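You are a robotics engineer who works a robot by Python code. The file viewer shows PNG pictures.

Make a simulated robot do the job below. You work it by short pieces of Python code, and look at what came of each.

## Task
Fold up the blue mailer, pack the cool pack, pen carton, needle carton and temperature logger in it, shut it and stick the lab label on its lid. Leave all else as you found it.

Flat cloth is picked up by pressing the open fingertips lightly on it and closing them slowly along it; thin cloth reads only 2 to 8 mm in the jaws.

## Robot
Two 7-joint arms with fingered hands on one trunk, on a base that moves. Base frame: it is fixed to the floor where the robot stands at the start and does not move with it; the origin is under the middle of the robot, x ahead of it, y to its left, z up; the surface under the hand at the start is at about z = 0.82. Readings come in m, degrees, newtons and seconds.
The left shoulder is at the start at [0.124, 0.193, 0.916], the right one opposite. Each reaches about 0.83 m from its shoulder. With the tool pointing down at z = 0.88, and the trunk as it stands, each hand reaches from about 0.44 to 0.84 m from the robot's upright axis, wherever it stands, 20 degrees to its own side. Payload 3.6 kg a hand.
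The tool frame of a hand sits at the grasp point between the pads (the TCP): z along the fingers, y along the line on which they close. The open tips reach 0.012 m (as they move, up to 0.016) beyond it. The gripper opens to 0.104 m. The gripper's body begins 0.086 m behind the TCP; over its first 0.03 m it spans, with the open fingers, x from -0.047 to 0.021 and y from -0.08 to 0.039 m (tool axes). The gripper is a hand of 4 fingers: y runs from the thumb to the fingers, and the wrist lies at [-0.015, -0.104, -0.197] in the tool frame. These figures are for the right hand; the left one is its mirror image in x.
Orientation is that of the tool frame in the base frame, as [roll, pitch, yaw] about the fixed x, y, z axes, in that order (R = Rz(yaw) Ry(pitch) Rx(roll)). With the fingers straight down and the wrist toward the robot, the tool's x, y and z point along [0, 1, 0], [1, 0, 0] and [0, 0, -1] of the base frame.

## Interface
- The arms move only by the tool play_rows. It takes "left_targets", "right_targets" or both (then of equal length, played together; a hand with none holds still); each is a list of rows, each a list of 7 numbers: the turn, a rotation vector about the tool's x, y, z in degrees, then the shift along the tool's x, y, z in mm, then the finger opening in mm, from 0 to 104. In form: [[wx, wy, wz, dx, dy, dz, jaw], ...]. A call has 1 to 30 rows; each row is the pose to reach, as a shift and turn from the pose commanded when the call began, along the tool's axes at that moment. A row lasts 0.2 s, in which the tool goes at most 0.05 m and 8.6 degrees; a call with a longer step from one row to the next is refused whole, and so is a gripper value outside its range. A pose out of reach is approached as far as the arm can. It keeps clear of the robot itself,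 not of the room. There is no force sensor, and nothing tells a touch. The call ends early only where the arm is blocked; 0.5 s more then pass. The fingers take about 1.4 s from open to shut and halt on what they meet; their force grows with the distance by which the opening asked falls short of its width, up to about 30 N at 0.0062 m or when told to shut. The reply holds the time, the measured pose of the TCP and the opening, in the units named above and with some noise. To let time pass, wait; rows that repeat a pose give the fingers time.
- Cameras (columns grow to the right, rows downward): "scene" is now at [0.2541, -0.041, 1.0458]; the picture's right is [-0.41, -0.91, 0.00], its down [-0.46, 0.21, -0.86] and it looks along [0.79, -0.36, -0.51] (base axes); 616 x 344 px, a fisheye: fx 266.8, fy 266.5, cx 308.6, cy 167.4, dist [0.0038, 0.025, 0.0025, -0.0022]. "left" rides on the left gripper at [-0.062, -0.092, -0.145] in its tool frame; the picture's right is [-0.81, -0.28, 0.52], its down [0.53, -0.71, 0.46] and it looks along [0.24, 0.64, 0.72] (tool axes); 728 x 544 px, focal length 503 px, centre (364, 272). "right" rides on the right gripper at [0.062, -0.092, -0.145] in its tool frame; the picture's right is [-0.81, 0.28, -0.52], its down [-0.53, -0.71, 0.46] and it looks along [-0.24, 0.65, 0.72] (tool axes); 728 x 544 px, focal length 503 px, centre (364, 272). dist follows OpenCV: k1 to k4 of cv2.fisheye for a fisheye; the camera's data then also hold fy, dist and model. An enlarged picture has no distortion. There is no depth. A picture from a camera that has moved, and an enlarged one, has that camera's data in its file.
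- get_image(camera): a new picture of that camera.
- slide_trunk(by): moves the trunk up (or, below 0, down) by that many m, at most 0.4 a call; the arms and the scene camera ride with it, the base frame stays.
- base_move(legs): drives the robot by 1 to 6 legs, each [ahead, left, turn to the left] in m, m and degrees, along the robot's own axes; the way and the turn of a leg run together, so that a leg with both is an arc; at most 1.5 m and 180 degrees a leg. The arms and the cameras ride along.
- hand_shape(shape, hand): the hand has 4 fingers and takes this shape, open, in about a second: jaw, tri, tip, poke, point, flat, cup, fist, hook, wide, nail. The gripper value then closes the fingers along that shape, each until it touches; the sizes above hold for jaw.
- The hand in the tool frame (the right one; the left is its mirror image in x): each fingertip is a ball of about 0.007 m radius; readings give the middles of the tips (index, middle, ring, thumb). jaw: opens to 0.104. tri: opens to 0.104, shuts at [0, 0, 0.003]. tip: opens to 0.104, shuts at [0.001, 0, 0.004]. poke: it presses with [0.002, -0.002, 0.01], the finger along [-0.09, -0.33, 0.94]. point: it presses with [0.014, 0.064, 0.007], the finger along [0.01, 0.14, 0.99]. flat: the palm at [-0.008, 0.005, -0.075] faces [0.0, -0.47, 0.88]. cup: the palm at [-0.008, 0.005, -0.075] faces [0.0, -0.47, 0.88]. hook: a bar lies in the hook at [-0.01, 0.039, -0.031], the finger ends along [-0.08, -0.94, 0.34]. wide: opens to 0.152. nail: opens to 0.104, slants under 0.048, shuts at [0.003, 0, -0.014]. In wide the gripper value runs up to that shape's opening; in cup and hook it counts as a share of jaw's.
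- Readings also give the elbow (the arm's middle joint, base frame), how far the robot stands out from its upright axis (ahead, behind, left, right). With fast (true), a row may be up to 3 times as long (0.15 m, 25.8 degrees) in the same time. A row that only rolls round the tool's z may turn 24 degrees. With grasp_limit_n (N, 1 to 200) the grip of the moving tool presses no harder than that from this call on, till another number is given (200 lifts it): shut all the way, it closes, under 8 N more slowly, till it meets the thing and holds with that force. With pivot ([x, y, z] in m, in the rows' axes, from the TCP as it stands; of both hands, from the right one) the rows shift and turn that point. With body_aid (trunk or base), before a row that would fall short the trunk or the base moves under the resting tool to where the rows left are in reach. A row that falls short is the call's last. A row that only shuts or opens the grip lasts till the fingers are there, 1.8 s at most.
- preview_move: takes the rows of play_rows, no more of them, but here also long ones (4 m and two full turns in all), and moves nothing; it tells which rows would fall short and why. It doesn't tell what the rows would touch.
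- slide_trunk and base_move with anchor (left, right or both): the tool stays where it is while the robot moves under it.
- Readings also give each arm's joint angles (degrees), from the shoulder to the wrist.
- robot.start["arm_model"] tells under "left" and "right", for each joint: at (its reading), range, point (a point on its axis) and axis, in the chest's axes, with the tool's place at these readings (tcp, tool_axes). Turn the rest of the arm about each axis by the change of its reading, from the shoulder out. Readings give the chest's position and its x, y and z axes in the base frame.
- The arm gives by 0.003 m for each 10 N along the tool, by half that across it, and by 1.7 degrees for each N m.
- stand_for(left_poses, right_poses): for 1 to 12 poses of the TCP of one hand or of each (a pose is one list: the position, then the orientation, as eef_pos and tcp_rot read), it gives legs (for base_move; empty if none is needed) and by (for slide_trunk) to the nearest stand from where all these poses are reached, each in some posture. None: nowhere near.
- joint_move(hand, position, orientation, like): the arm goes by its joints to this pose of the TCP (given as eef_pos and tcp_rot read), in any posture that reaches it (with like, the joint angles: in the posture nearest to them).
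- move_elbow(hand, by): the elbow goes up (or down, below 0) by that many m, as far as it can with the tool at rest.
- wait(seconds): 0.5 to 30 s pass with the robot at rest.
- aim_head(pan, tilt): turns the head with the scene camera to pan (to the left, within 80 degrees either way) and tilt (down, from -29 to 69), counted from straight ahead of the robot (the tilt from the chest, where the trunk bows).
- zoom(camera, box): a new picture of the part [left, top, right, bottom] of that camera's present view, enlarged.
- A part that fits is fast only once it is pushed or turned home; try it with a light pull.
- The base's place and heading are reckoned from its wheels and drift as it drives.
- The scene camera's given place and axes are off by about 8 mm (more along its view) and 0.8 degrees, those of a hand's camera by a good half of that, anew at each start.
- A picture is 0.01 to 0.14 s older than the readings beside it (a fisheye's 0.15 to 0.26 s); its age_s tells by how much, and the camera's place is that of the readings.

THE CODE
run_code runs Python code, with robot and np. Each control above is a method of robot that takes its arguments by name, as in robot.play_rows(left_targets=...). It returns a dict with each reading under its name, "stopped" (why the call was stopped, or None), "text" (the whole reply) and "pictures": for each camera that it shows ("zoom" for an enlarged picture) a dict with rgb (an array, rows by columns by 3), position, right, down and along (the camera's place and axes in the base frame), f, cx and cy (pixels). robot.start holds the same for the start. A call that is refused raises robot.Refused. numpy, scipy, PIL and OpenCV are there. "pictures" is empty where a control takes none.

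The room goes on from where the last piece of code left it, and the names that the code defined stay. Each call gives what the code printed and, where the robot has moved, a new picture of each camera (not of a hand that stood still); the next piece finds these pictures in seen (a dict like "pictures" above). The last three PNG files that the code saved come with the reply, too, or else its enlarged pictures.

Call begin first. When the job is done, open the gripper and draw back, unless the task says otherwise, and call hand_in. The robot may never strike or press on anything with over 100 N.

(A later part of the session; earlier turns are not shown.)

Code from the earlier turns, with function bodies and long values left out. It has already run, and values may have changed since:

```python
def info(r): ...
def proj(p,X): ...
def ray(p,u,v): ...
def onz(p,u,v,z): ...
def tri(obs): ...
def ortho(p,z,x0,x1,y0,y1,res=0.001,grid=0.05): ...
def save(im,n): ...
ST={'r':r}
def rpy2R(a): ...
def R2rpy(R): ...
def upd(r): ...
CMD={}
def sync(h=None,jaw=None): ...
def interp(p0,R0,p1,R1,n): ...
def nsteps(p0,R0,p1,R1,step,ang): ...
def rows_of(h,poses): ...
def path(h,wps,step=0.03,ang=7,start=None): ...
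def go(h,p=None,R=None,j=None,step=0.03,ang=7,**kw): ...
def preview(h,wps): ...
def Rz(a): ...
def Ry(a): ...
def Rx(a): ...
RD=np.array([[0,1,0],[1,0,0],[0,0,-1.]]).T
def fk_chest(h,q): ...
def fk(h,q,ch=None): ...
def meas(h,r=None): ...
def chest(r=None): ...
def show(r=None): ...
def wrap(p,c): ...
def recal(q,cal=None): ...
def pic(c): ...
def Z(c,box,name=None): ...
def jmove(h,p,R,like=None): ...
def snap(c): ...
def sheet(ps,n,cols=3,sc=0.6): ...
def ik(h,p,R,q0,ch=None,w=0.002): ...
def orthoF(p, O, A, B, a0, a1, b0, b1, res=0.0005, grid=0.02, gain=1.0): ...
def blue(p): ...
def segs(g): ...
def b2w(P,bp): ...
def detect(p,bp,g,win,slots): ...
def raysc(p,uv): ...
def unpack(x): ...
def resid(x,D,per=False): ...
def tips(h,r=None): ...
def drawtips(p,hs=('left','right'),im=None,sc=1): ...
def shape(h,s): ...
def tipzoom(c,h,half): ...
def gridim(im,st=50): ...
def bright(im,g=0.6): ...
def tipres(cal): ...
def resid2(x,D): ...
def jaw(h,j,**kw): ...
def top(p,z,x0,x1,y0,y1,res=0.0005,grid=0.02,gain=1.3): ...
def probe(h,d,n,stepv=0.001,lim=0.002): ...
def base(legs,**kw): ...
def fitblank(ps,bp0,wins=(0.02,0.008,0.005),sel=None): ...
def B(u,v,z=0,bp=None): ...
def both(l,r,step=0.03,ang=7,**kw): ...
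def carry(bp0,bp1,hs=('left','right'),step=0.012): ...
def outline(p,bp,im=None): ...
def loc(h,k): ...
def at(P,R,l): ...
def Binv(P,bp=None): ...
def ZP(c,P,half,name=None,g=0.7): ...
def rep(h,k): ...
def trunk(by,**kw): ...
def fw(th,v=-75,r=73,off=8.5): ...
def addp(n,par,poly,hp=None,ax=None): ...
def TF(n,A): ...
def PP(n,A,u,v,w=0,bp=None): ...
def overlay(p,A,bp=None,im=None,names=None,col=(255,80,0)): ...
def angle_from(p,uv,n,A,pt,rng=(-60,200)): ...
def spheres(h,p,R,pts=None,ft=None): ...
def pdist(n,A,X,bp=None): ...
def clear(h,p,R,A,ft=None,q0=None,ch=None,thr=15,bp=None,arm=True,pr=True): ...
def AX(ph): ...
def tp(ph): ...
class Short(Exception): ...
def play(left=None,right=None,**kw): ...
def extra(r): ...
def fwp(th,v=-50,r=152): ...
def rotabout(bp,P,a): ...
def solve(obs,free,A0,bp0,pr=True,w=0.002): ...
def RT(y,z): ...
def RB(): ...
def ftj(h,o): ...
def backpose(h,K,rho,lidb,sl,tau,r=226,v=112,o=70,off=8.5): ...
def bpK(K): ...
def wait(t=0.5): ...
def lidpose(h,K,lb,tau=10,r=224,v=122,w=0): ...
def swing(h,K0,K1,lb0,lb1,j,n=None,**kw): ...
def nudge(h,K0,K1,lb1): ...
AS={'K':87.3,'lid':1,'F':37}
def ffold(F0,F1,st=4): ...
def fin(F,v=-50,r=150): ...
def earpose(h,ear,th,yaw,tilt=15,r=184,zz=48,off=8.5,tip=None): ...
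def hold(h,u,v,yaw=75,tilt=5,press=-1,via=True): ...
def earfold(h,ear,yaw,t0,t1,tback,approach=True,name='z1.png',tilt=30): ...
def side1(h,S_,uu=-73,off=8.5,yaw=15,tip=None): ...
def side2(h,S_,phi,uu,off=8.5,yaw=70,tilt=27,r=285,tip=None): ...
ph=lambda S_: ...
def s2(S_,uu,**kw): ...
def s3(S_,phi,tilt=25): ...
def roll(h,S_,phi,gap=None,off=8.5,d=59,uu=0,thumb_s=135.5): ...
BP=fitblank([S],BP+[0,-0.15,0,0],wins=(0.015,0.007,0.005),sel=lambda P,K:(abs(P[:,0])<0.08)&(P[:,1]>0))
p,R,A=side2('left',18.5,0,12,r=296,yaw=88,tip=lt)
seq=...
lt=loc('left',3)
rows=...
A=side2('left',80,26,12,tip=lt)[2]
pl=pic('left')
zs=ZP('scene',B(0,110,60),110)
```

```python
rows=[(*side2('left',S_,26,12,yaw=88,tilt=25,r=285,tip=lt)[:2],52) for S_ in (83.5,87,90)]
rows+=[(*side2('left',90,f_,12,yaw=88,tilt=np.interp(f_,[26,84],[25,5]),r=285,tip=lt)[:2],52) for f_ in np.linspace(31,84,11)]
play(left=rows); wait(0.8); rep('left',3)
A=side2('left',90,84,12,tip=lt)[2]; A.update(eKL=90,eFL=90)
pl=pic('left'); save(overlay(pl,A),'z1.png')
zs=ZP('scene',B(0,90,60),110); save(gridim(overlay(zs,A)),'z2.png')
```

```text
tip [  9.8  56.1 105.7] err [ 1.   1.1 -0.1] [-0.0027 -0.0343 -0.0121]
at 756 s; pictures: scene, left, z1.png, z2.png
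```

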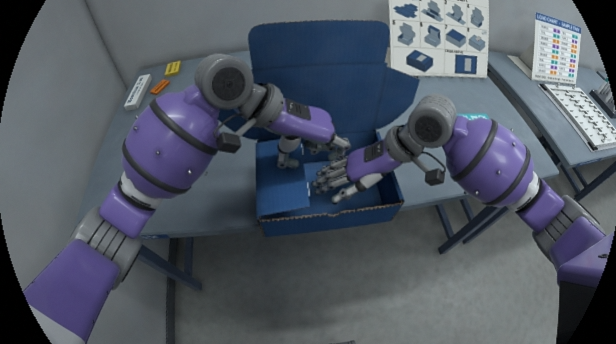

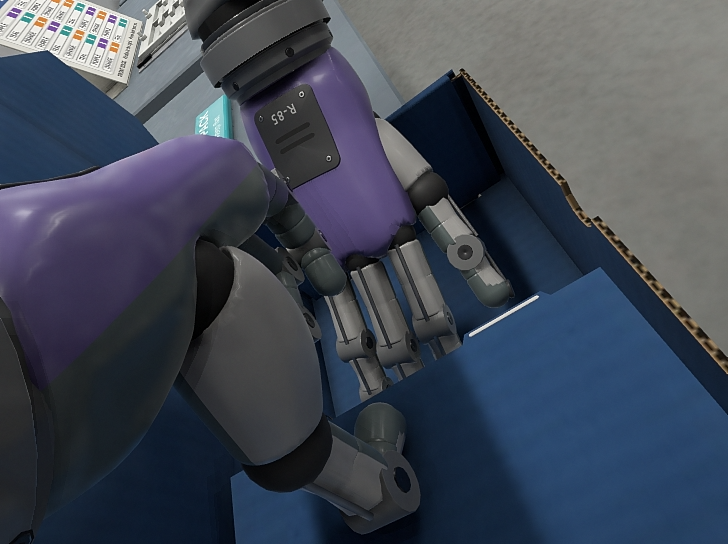

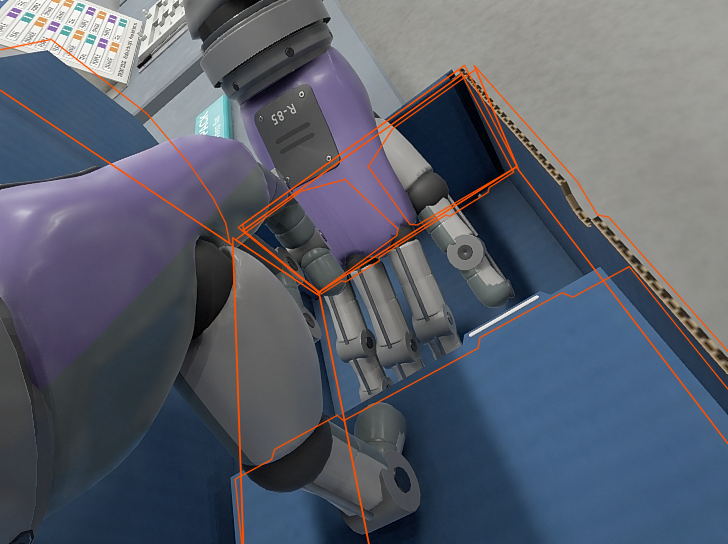

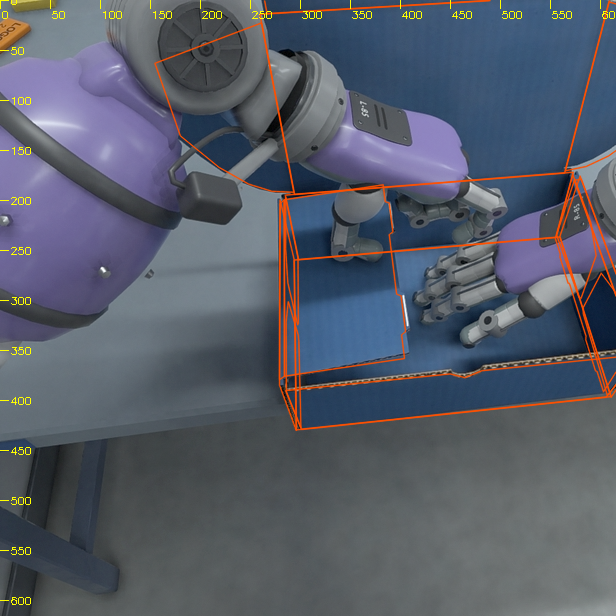

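```python
rows=[(*side2('left',90-42*t,84-66*t,12,yaw=88,tilt=5+20*t,r=285,tip=lt)[:2],52) for t in np.linspace(0,1,15)[1:]]
play(left=rows); wait(0.4)
v_=RB()[:,1]
go('left',CMD['left'][0]+v_*0.05+[0,0,0.045],step=0.02); go('left',CMD['left'][0]+v_*0.03+[0,0,0.04],step=0.02); wait(0.6)
A={**AS,'SL':54,'PL':22.5,'IL':22.5}
pl=pic('left'); save(overlay(pl,A),'z1.png')
zs=ZP('scene',B(0,130,60),110); save(gridim(overlay(zs,A)),'z2.png')
```

```text
at 762 s; pictures: scene, left, z1.png, z2.png
```

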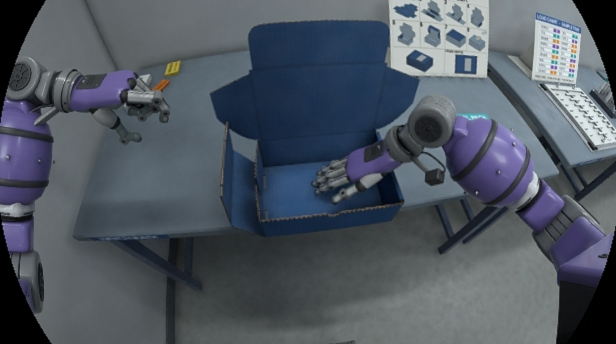

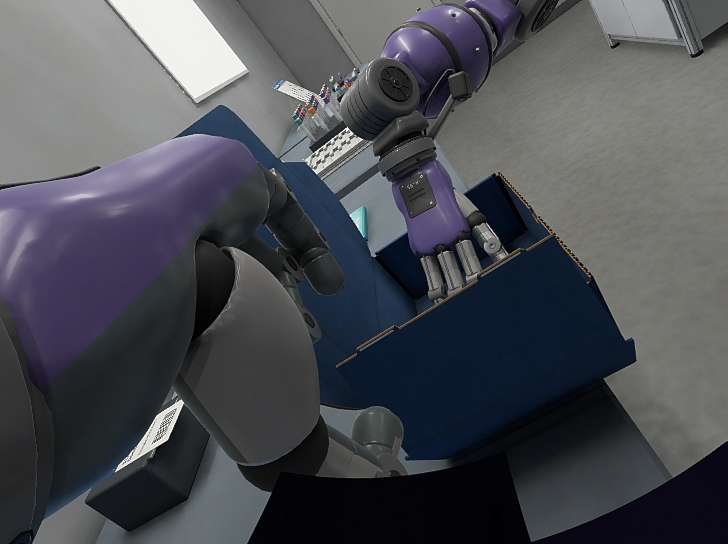

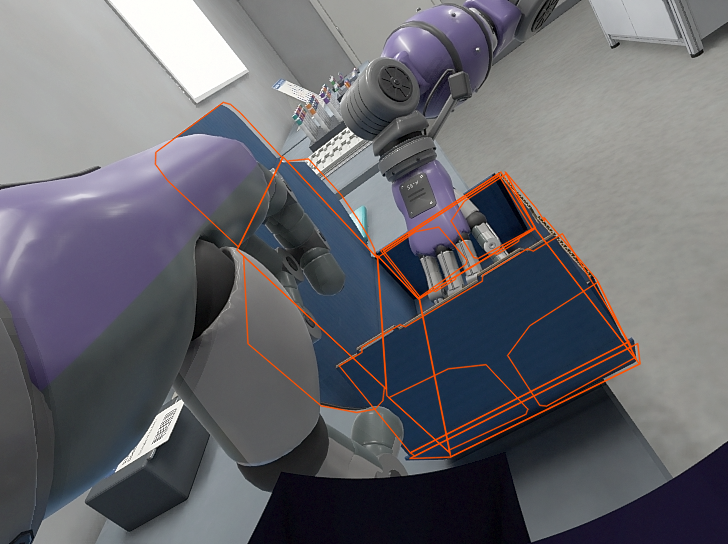

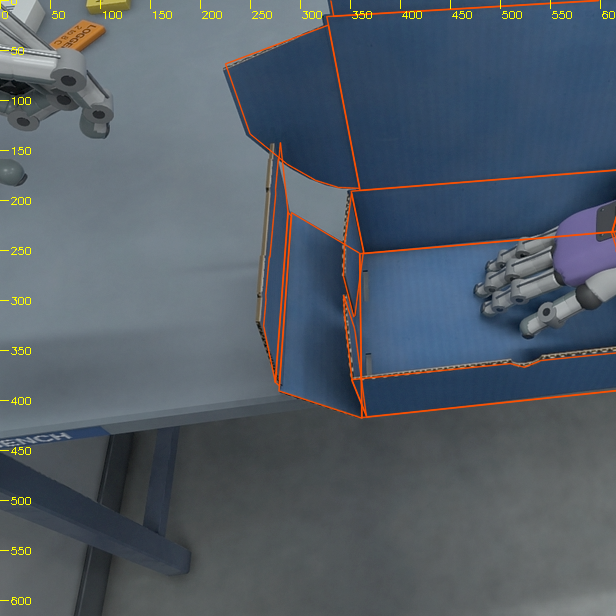

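```python
shape('left','jaw'); wait(0.7); jaw('left',66,grasp_limit_n=200); wait(0.4); sync('left')
p,R,g,A=roll('left',53,45,off=25)
clear('left',p,R,A,ST['r']['left_fingertips'],thr=15)
seq=[(p,R)]+[roll('left',54+36*t,45+22*t,off=9)[:2] for t in (0,0.5,1)]+[roll('left',90,f_,off=9)[:2] for f_ in (90,108,135,160,180)]
print(preview('left',seq))
print(CMD['left'][0],p)
go('left',p+v_*0.02+[0,0,0.03],R); go('left',p,R,step=0.015); wait(0.4); rep('left',1); show()
```

```text
('q', [50, 42, -15, 100, 106, -86, -64], 'e 0 0.0', 'elb', [0.1, 0.32, 0.99]) {}
every row is in reach
left fingertips at the last pose, as now bent (base frame): [[0.322, -0.117, 0.848], [0.339, -0.121, 0.848], [0.355, -0.124, 0.852], [0.343, -0.039, 0.842]]
[0.368  0.1171 1.0351] [0.345  0.082  0.9415]
tip [  2.9 195.1 134.9] err [ 2.5  0.5 -1.8] [0.0109 0.0402 0.0037]
left [0.3475 0.0824 0.9397] gap 0.0668 jaw err [ 2.5  0.4 -1.8] [-0.3  0.5 -0. ] elb [0.097 0.323 0.986] q [50.8, 41.9, -15.4, 99.4, 106.4, -86.0, -63.7]
right [ 0.3338 -0.2361  0.8273] gap 0.0963 flat err [1.1 3.4 4.1] [ 2.1 -0.8  0.3] elb [ 0.106 -0.489  1.013] q [53.5, 49.5, -39.8, 113.0, 68.3, -75.7, -29.9]
at 768 s; pictures: scene, left
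```

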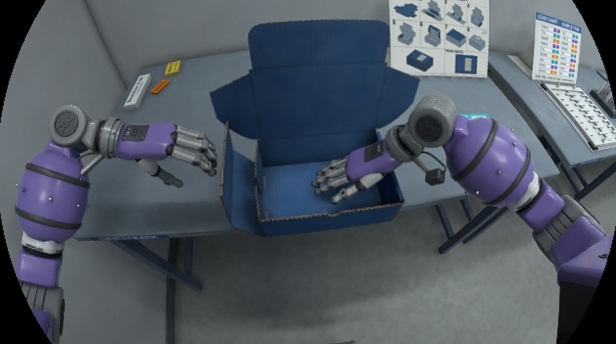

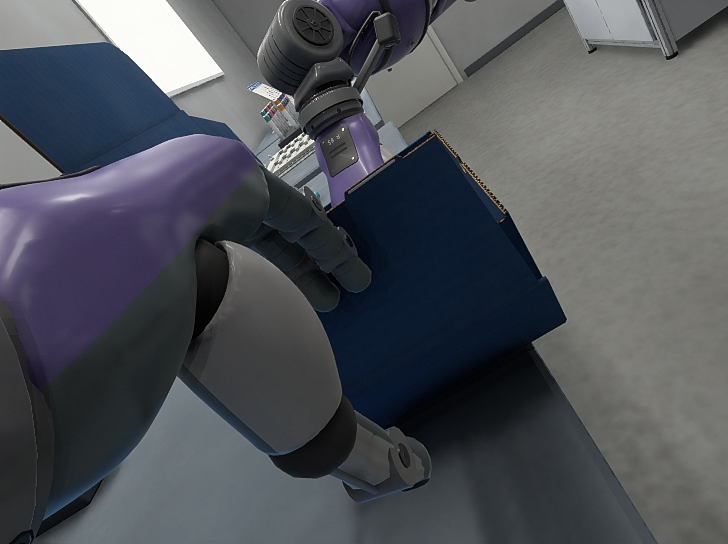

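```python
sync('left')
go('left',*roll('left',54,45,off=11)[:2],step=0.01)
rows=[roll('left',54+36*t,45+22*t,off=9)[:3] for t in np.linspace(0,1,11)]
rows+=[roll('left',90,f_,off=9.5,gap=66)[:3] for f_ in np.linspace(71,108,9)]
play(left=rows); wait(0.6); rep('left',1)
A=roll('left',90,108)[3]
pl=pic('left'); save(overlay(pl,A),'z1.png')
zs=ZP('scene',B(0,90,60),110); save(gridim(overlay(zs,A)),'z2.png')
```

```text
tip [ 0.9 62.5 81. ] err [ 0.3 -0.2  1.8] [0.0113 0.0392 0.0046]
at 774 s; pictures: scene, left, z1.png, z2.png
```

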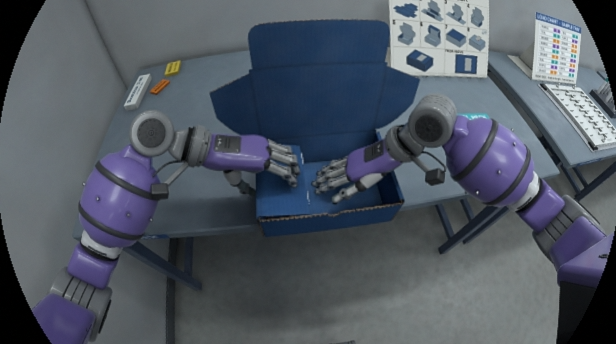

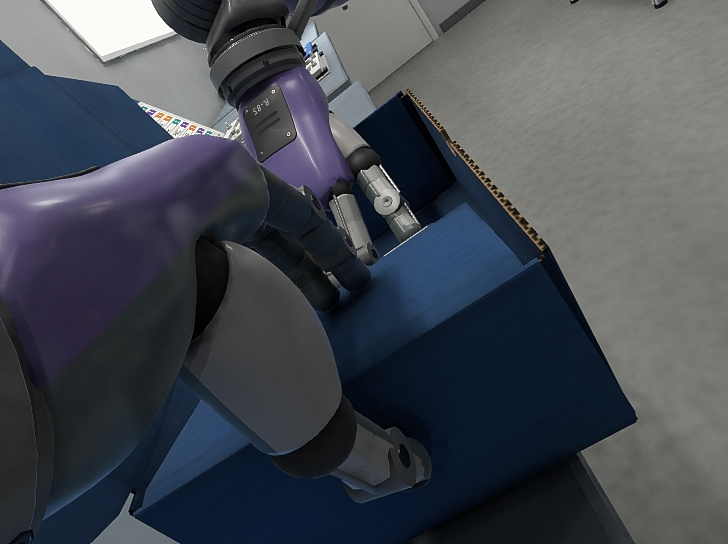

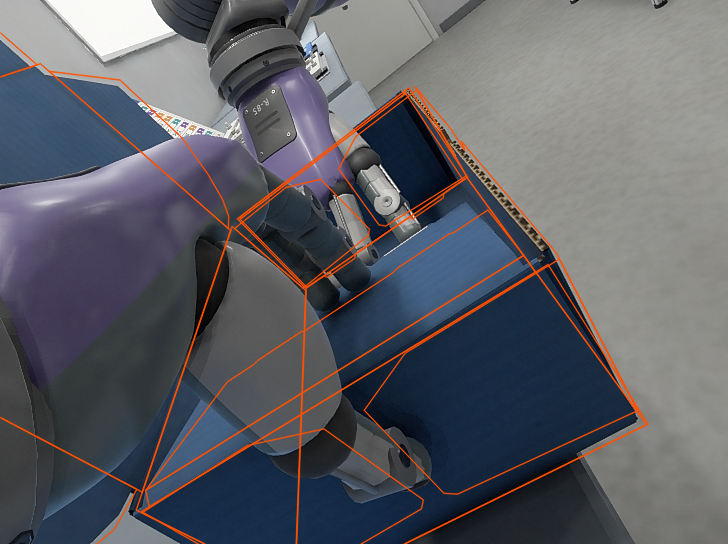

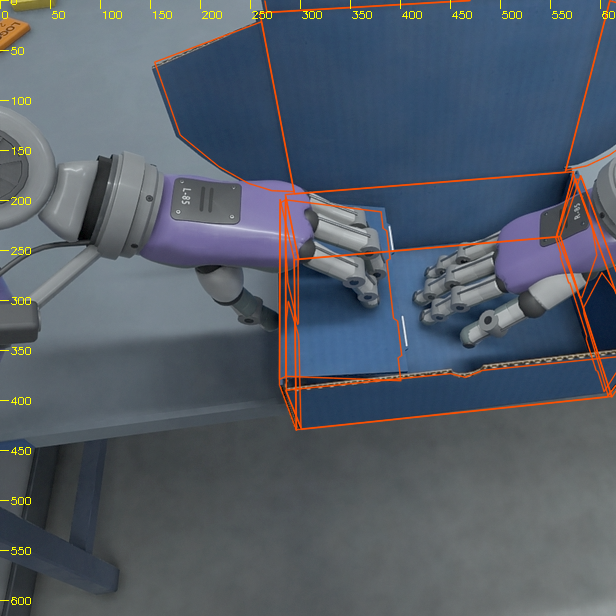

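```python
rows=[roll('left',90,f_,off=9)[:3] for f_ in np.linspace(112,160,13)]
play(left=rows); wait(0.6); rep('left',1); rep('left',3)
A=roll('left',90,160)[3]
pl=pic('left'); save(overlay(pl,A),'z1.png')
zs=ZP('scene',B(0,100,40),90); save(gridim(overlay(zs,A)),'z2.png')
pr=pic('right'); save(overlay(pr,A),'z3.png')
```

```text
tip [ 0.1 96.9 39.7] err [-0.4  2.   4.6] [0.0111 0.0185 0.0026]
tip [-10.2 135.1  35. ] err [-0.4  2.   4.6] [ 0.0007 -0.0199  0.0032]
at 778 s; pictures: scene, left, z1.png, z2.png, z3.png
```

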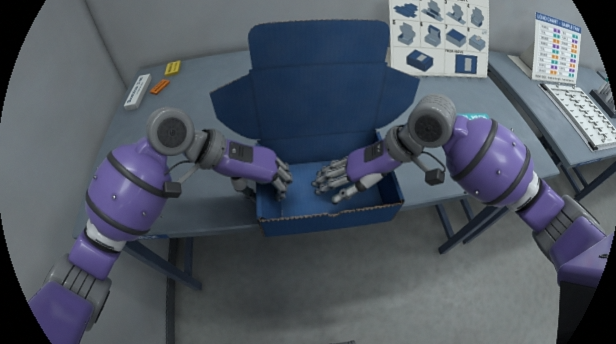

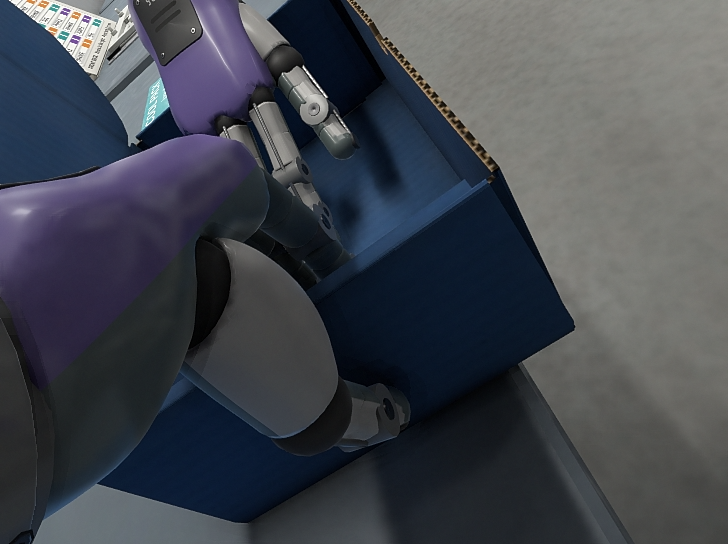

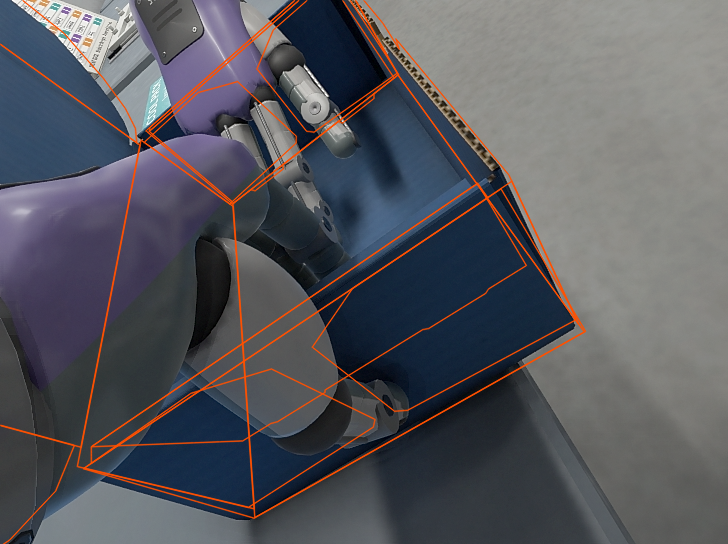

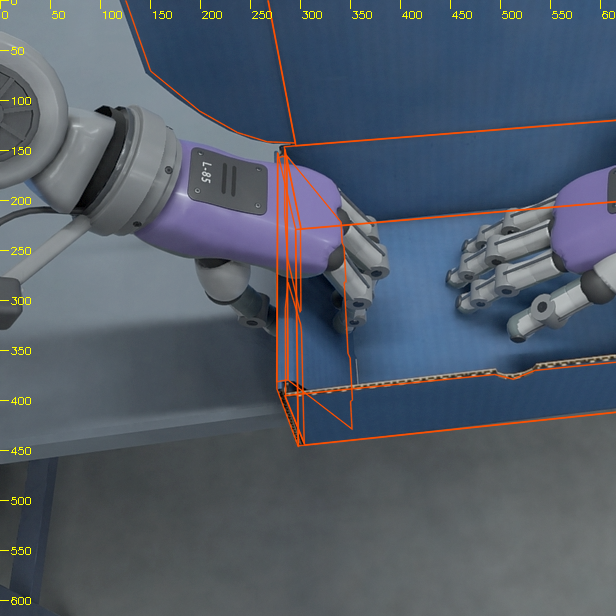

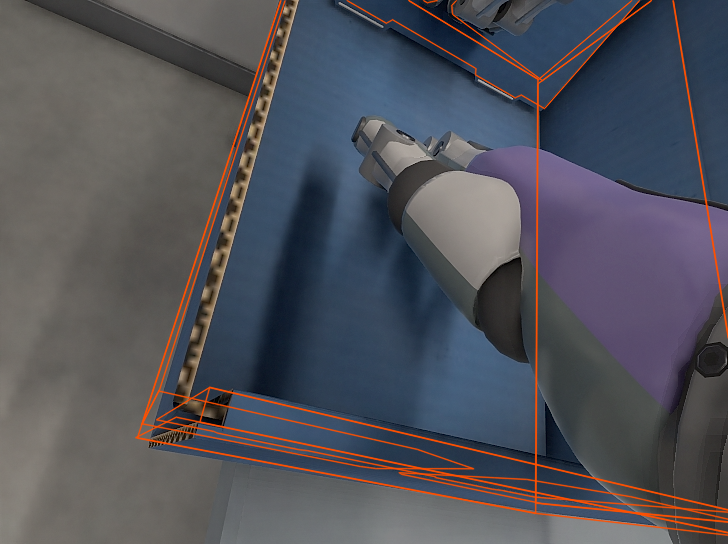

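```python
rows=[roll('left',90,f_,off=8.7,d=57)[:3] for f_ in np.linspace(164,180,6)]
play(left=rows); wait(0.5); rep('left',1); rep('left',3); show()
A=roll('left',90,180)[3]
pr=pic('right'); save(bright(Z('right',[380,0,600,130],'z0.png')['rgb']) if False else overlay(pr,A),'z3.png')
zs=ZP('scene',B(0,110,20),70); save(zs['rgb'],'z2.png')
```

```text
tip [  0.1 102.3  35.1] err [-0.3 -2.9  5.2] [0.0111 0.018  0.0034]
tip [ -9.9 134.8  33.6] err [-0.3 -2.9  5.2] [ 0.0008 -0.0144  0.0016]
left [ 0.3414 -0.0299  0.8551] gap 0.0207 jaw err [-0.4 -2.8  5.2] [-0.7 -0.5 -0.5] elb [0.139 0.264 0.964] q [57.1, 30.1, -38.1, 104.7, 75.7, -79.8, -47.8]
right [ 0.3335 -0.2364  0.8271] gap 0.0963 flat err [0.8 3.2 3.9] [ 2.2 -1.   0.2] elb [ 0.108 -0.489  1.009] q [53.6, 49.5, -39.8, 113.0, 68.2, -75.8, -29.9]
at 781 s; pictures: scene, left, z3.png, z2.png
```

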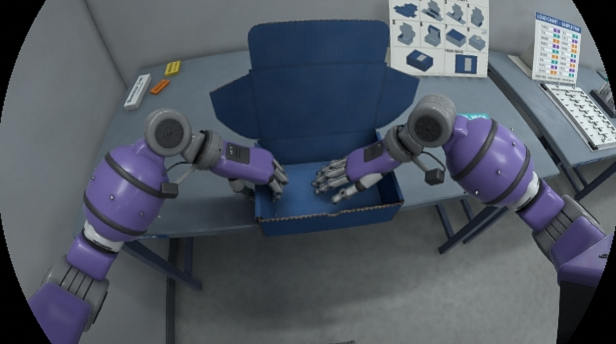

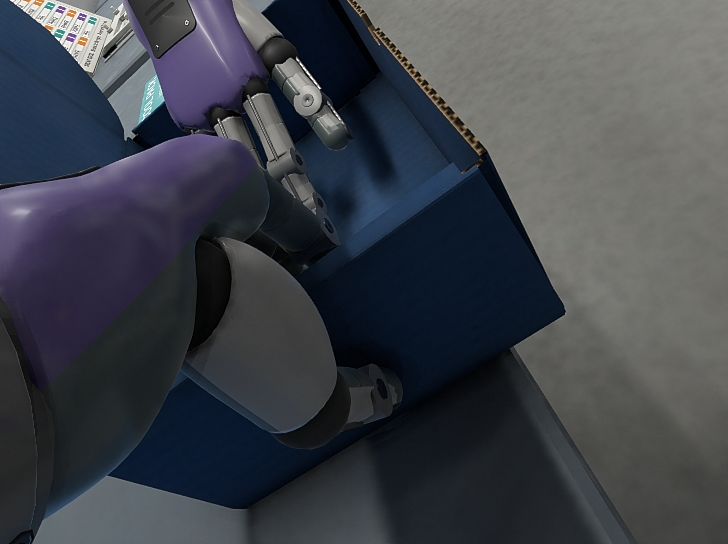

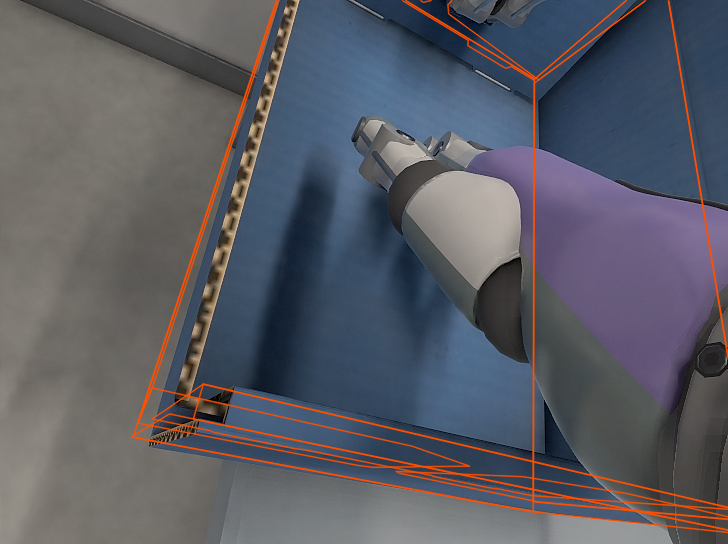

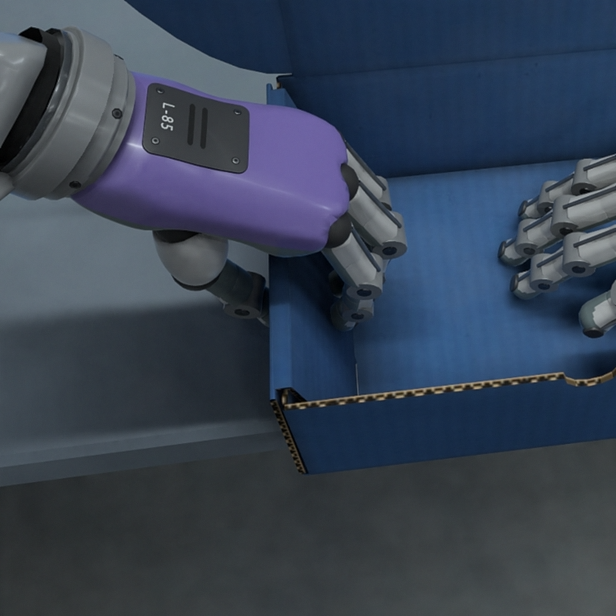

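```python
go('left',CMD['left'][0]+[0,0,0.005]); wait(0.3); rep('left',1); show()
jaw('left',0,grasp_limit_n=25); wait(0.6); rep('left',1); rep('left',3); show()
pr=pic('right'); z=Z('right',[330,0,570,135],'z1.png')
zs=ZP('scene',B(0,110,20),70); save(zs['rgb'],'z2.png')
```

```text
tip [ -2.  112.9  37.1] err [-1.7 -0.5  1.4] [0.0104 0.01   0.0017]
left [ 0.34   -0.0275  0.8563] gap 0.0116 jaw err [-1.7 -0.4  1.4] [-0.2 -0.4 -0.3] elb [0.139 0.265 0.967] q [57.2, 30.4, -38.1, 105.0, 75.5, -80.2, -47.2]
right [ 0.3332 -0.2375  0.8285] gap 0.0963 flat err [0.5 2.1 5.3] [ 2.3 -1.   0.2] elb [ 0.109 -0.489  1.011] q [53.5, 49.6, -39.7, 113.0, 68.3, -75.6, -29.9]
tip [ -2.8 113.5  37.3] err [-1.9 -0.7  1.8] [0.0097 0.0091 0.0018]
tip [-11.9 131.5  35.8] err [-1.9 -0.7  1.8] [ 0.0005 -0.0089  0.0016]
left [ 0.3399 -0.0277  0.8567] gap 0.0085 jaw err [-1.9 -0.7  1.8] [-0.1 -0.4 -0.4] elb [0.138 0.264 0.966] q [57.3, 30.4, -38.1, 105.0, 75.6, -80.3, -47.3]
right [ 0.3342 -0.2378  0.8272] gap 0.0963 flat err [1.5 1.8 4. ] [ 2.2 -1.1  0.3] elb [ 0.109 -0.489  1.011] q [53.5, 49.6, -39.7, 113.0, 68.3, -75.7, -29.9]
at 786 s; pictures: scene, left, z1.png, z2.png
```

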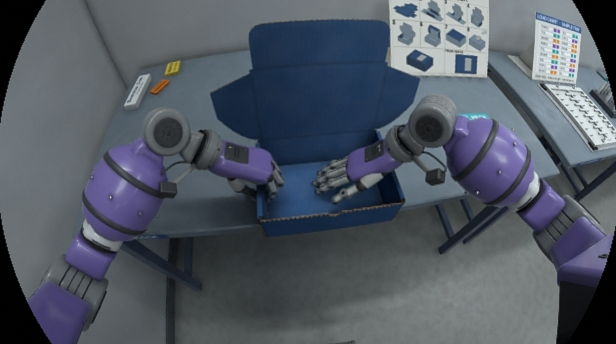

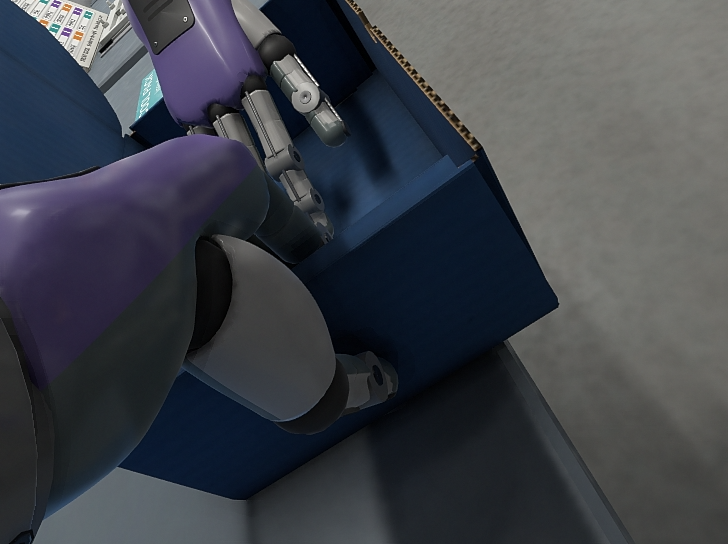

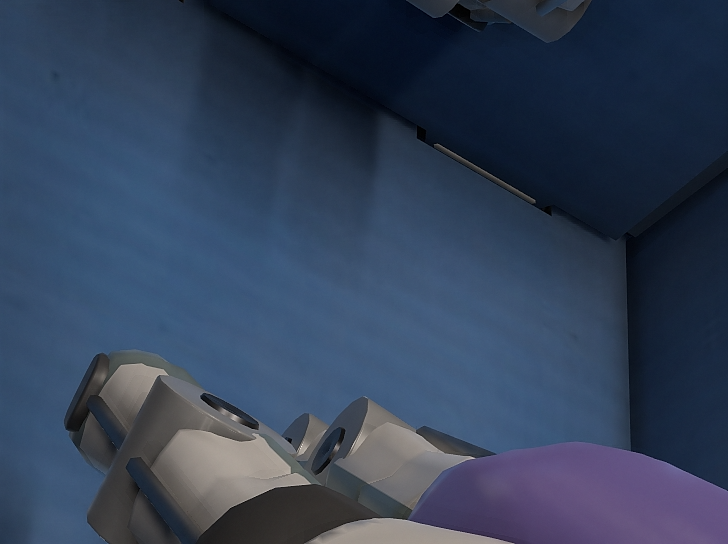

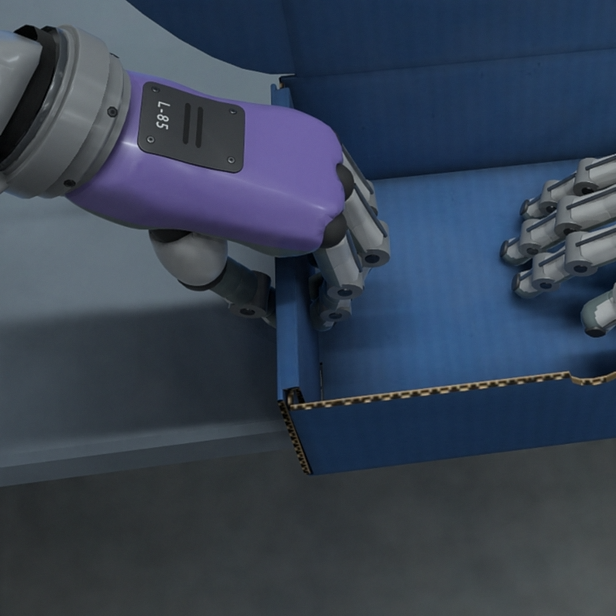

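```python
go('left',CMD['left'][0]+[0,0,-0.0015]); wait(0.4); rep('left',1)
go('left',CMD['left'][0]+[0,0,0.0025]); 
for j in (16,24,40): jaw('left',j)
wait(0.8)
AS.update(SL=90,PL=90,IL=90,eKL=90,eFL=90)
go('left',CMD['left'][0]+[0,0,0.10],step=0.02); wait(0.6)
z=Z('right',[300,0,580,157],'z1.png')
zs=ZP('scene',B(0,100,20),80); save(zs['rgb'],'z2.png'); show()
```

```text
tip [  0.  111.1  37. ] err [-1.2 -2.5  3.1] [0.0119 0.0097 0.0019]
left [ 0.3418 -0.0291  0.9568] gap 0.0378 jaw err [ 0.  -2.1  0.9] [-0.3 -0.4 -0.2] elb [0.178 0.266 1.   ] q [67.4, 30.3, -34.7, 111.4, 82.0, -89.2, -35.2]
right [ 0.3343 -0.2379  0.8271] gap 0.0963 flat err [1.6 1.7 3.9] [ 2.2 -1.   0.3] elb [ 0.106 -0.491  1.011] q [53.5, 49.6, -39.7, 113.0, 68.3, -75.7, -29.9]
at 795 s; pictures: scene, left, z1.png, z2.png
```

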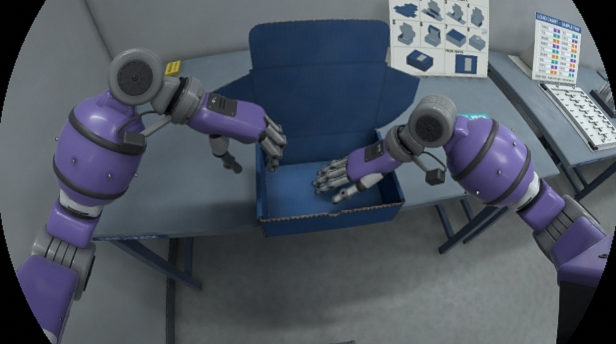

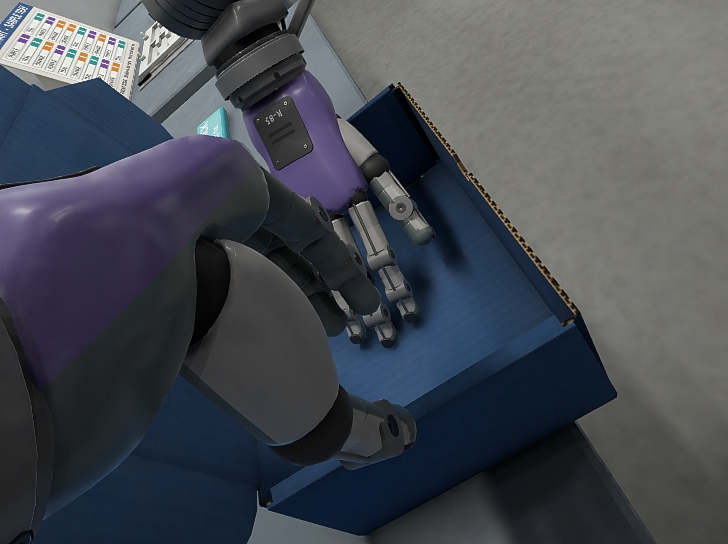

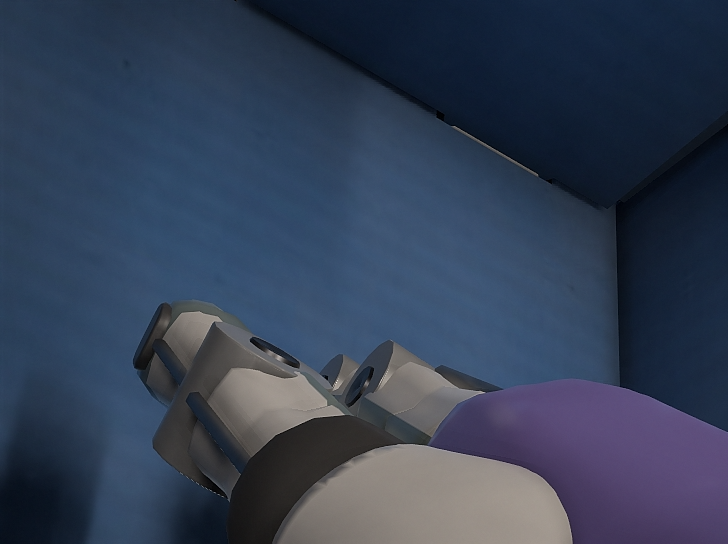

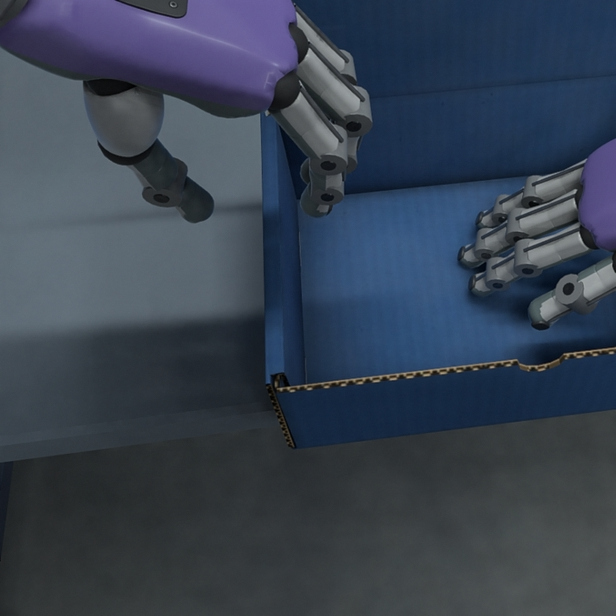

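```python
go('right',CMD['right'][0]+[0,0,0.03],step=0.015); sync('right')
go('right',CMD['right'][0]+[0,0,0.09])
both((CMD['left'][0]+[-0.02,0.10,0.03],CMD['left'][1]),(CMD['right'][0]+[-0.02,-0.14,0.04],CMD['right'][1])) if False else None
go('right',CMD['right'][0]+[-0.01,-0.13,0.04]); go('left',CMD['left'][0]+[-0.01,0.09,0.03]); wait(0.7)
zs=ZP('scene',B(0,0,40),110); save(gridim(overlay(zs,AS)),'z1.png'); save(zs['rgb'],'z2.png'); show()
```

```text
left [0.3313 0.0605 0.9876] gap 0.0378 jaw err [-0.5 -2.4  1.7] [-0.2 -0.5 -0.3] elb [0.144 0.323 1.023] q [65.1, 42.2, -24.6, 113.7, 93.9, -93.5, -40.6]
right [ 0.3218 -0.3695  0.9851] gap 0.0963 flat err [-1.3  0.5  3.7] [-0.1 -0.1  0.1] elb [ 0.074 -0.554  1.114] q [59.3, 70.2, -21.3, 114.5, 95.4, -90.1, -38.0]
at 800 s; pictures: scene, right, left, z1.png, z2.png
```

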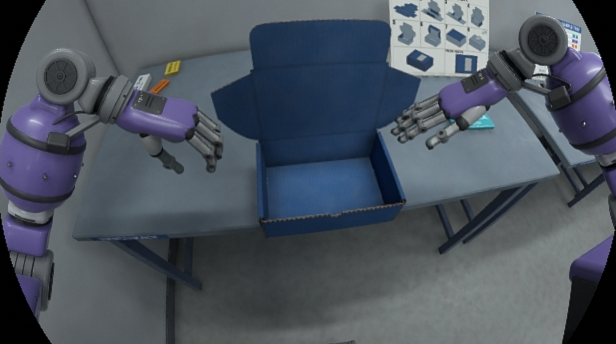

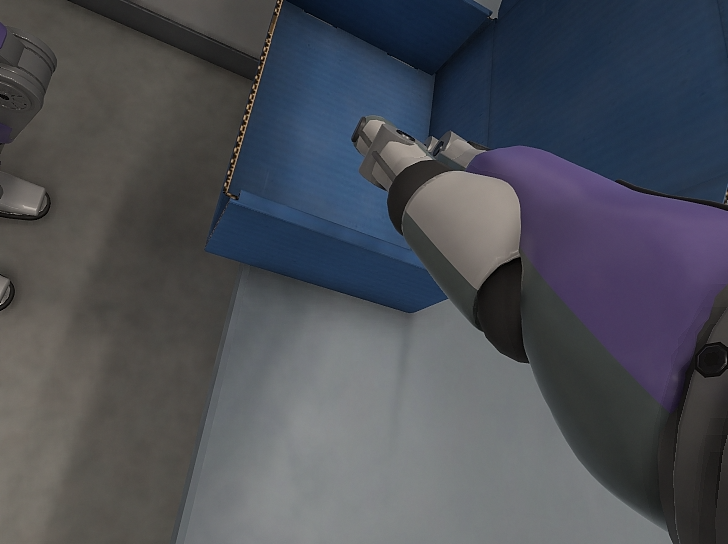

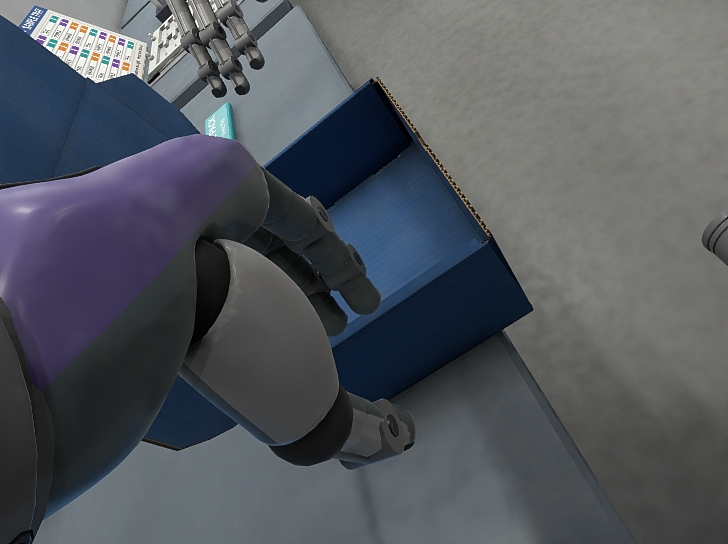

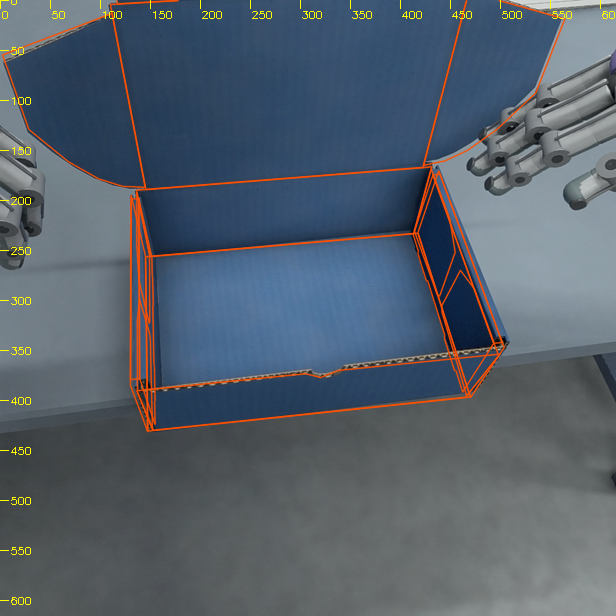

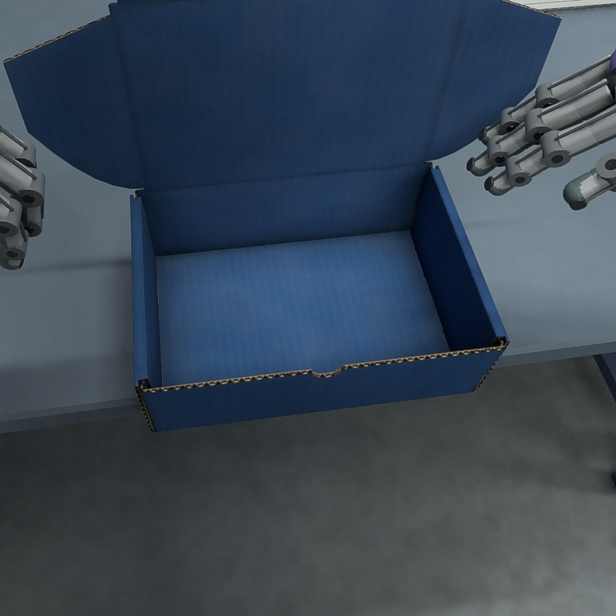

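```python
AS['F']=89
shape('right','jaw'); wait(0.7); jaw('right',44,grasp_limit_n=12); jaw('left',44,grasp_limit_n=12); sync('left'); sync('right')
def wallpose(h,z,u=-8,tilt=5):
    s=1 if h=='left' else -1
    return B(u,s*122.5,z), RB()@Rz(-s*90)@Ry(-tilt)@RD
for h in ('left','right'):
    p,R=wallpose(h,120); p2,R2=wallpose(h,58)
    print(h,preview(h,[(p,R),(p2,R2),(p2+[0.115,0.03,0.005],R2)])[:200])
both(wallpose('left',125),wallpose('right',125)); sync('left'); sync('right')
both(wallpose('left',105),wallpose('right',105)); wait(0.5); show()
print({k:v for k,v in ST['r'].items() if k not in ('pictures','text')}.keys()); print(ST['r']['text'][-900:])
```

```text
left every row is in reach
left fingertips at the last pose, as now bent (base frame): [[0.444, -0.092, 0.879], [0.461, -0.095, 0.879], [0.478, -0.098, 0.883], [0.46, -0.035, 0.875]]
right every row is in reach
right fingertips at the last pose, as now bent (base frame): [[0.411, -0.279, 0.878], [0.428, -0.282, 0.878], [0.445, -0.284, 0.882], [0.406, -0.338, 0.874]]
left [ 0.3445 -0.0293  0.9239] gap 0.0423 jaw err [ 0.1 -1.2  0.4] [-0.2  0.1  0.3] elb [0.166 0.268 0.993] q [64.3, 30.4, -36.2, 109.2, 79.7, -86.2, -38.6]
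right [ 0.3381 -0.2738  0.9234] gap 0.0433 jaw err [ 1.  -0.8 -0.1] [-0.2  0.1  0.2] elb [ 0.096 -0.516  1.044] q [53.5, 56.4, -23.8, 108.8, 98.6, -82.1, -55.0]
dict_keys(['stopped', 'time_s', 'left_eef_pos', 'left_tcp_rot', 'left_finger_gap', 'left_shape', 'left_fingertips', 'left_joint angles', 'left_elbow', 'right_eef_pos', 'right_tcp_rot', 'right_finger_gap', 'right_shape', 'right_fingertips', 'right_joint angles', 'right_elbow', 'trunk travel left (down, up)', 'robot x, y, heading', 'stands out', 'chest position', 'chest axes', 'head pan, tilt'])
nger_gap: 0.0423
left_shape: jaw
left_fingertips: [[-0.0055, 0.0294, 0.0036], [0.0109, 0.0302, 0.0043], [0.0285, 0.029, 0.0004], [-0.0004, -0.03, 0.0026]]
left_joint angles: [64.3, 30.4, -36.2, 109.2, 79.7, -86.2, -38.6]
left_elbow: [0.2042, 0.2404, 0.9933]
right_eef_pos: [0.2934, -0.3213, 0.9234]
right_tcp_rot: [175.2, -0.1, 169.9]
right_finger_gap: 0.0433
right_shape: jaw
right_fingertips: [[0.0061, 0.0294, 0.0044], [-0.0117, 0.0288, 0.0039], [-0.0276, 0.0304, 0.0003], [-0.0001, -0.0293, 0.0025]]
right_joint angles: [53.5, 56.4, -23.8, 108.8, 98.6, -82.1, -55.0]
right_elbow: [0.0173, -0.5248, 1.0436]
trunk travel left (down, up): [-0.426, 0.11]
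robot x, y, heading: [-0.093, -0.0604, -7.8]
stands out: [0.501, 0.26, 0.411, 0.524]
chest position: [-0.0482, -0.0652, 1.202]
chest axes: [[0.8912, -0.1203, -0.4374], [0.1338, 0.991, 0.0], [0.4335, -0.0585, 0.8993]]
head pan, tilt: [-8.1, 55.0]
at 806 s; pictures: scene, right, left
```

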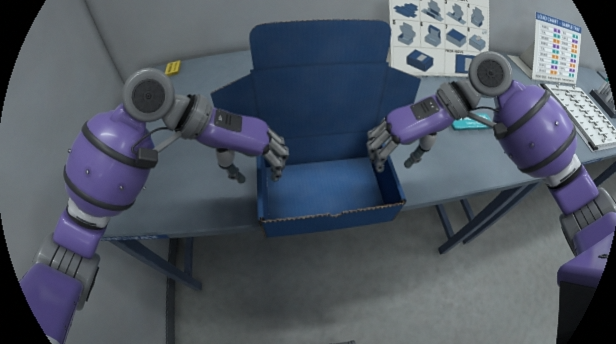

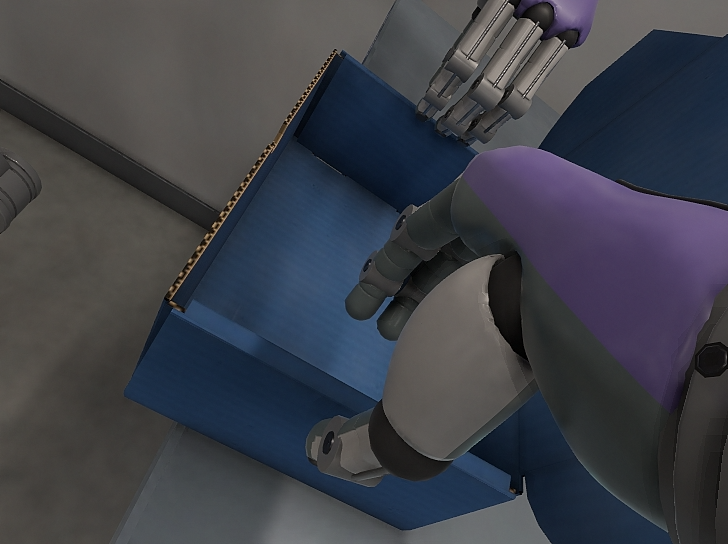

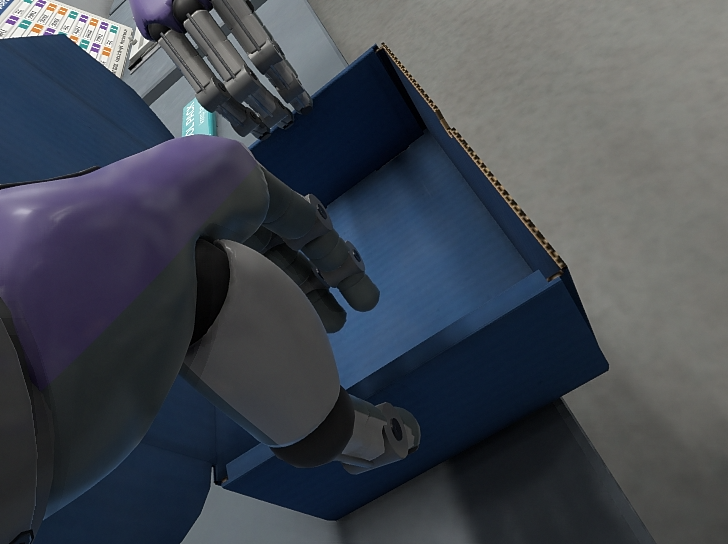

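```python
both(wallpose('left',58),wallpose('right',58),step=0.015)
play(left=[(*CMD['left'][:2],0)],right=[(*CMD['right'][:2],0)],grasp_limit_n=12); wait(0.5); show()
bp0=np.array(BP,float); bp1=np.array([0.455,-0.12,bp0[2],0.0])
def carry2(bpa,bpb,n):
    rows={'left':[],'right':[]}
    for h in rows:
        p,R,j=CMD[h]
        for t in np.linspace(0,1,n+1)[1:]:
            b=bpa+(bpb-bpa)*t; Q=Rz(b[3]-bpa[3]); rows[h].append((b[:3]+Q@(p-bpa[:3]),Q@R,j))
    play(**rows)
up=np.array([0,0,0.007,0])
carry2(bp0,bp0+up,2); carry2(bp0+up,bp1+up,9); carry2(bp1+up,bp1,2); wait(0.4); show()
BP=bp1.copy()
zs=ZP('scene',B(0,0,60),120); save(gridim(overlay(zs,AS)),'z1.png')
```

```text
left [ 0.3442 -0.031   0.8764] gap 0.0034 jaw err [-0.1 -2.9 -0.1] [-0.3  0.  -0.1] elb [0.148 0.264 0.973] q [59.7, 30.4, -37.9, 106.1, 77.0, -81.8, -44.5]
right [ 0.3366 -0.2717  0.8753] gap 0.0007 jaw err [-0.5  1.3 -1.2] [-0.2  0.1  0.3] elb [ 0.089 -0.511  1.028] q [49.2, 54.4, -25.6, 105.7, 95.1, -78.5, -60.2]
left [0.4463 0.0009 0.8765] gap 0.0036 jaw err [-0.7 -1.6 -0. ] [-0.4  0.2 -0.3] elb [0.199 0.235 1.005] q [71.9, 24.1, -37.1, 78.2, 80.4, -84.3, -59.6]
right [ 0.4469 -0.2408  0.8758] gap 0.0005 jaw err [-0.1  1.7 -0.7] [-0.3 -0.   0.3] elb [ 0.184 -0.433  1.025] q [70.4, 36.4, -34.3, 76.9, 88.6, -86.6, -68.2]
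at 815 s; pictures: scene, right, left, z1.png
```

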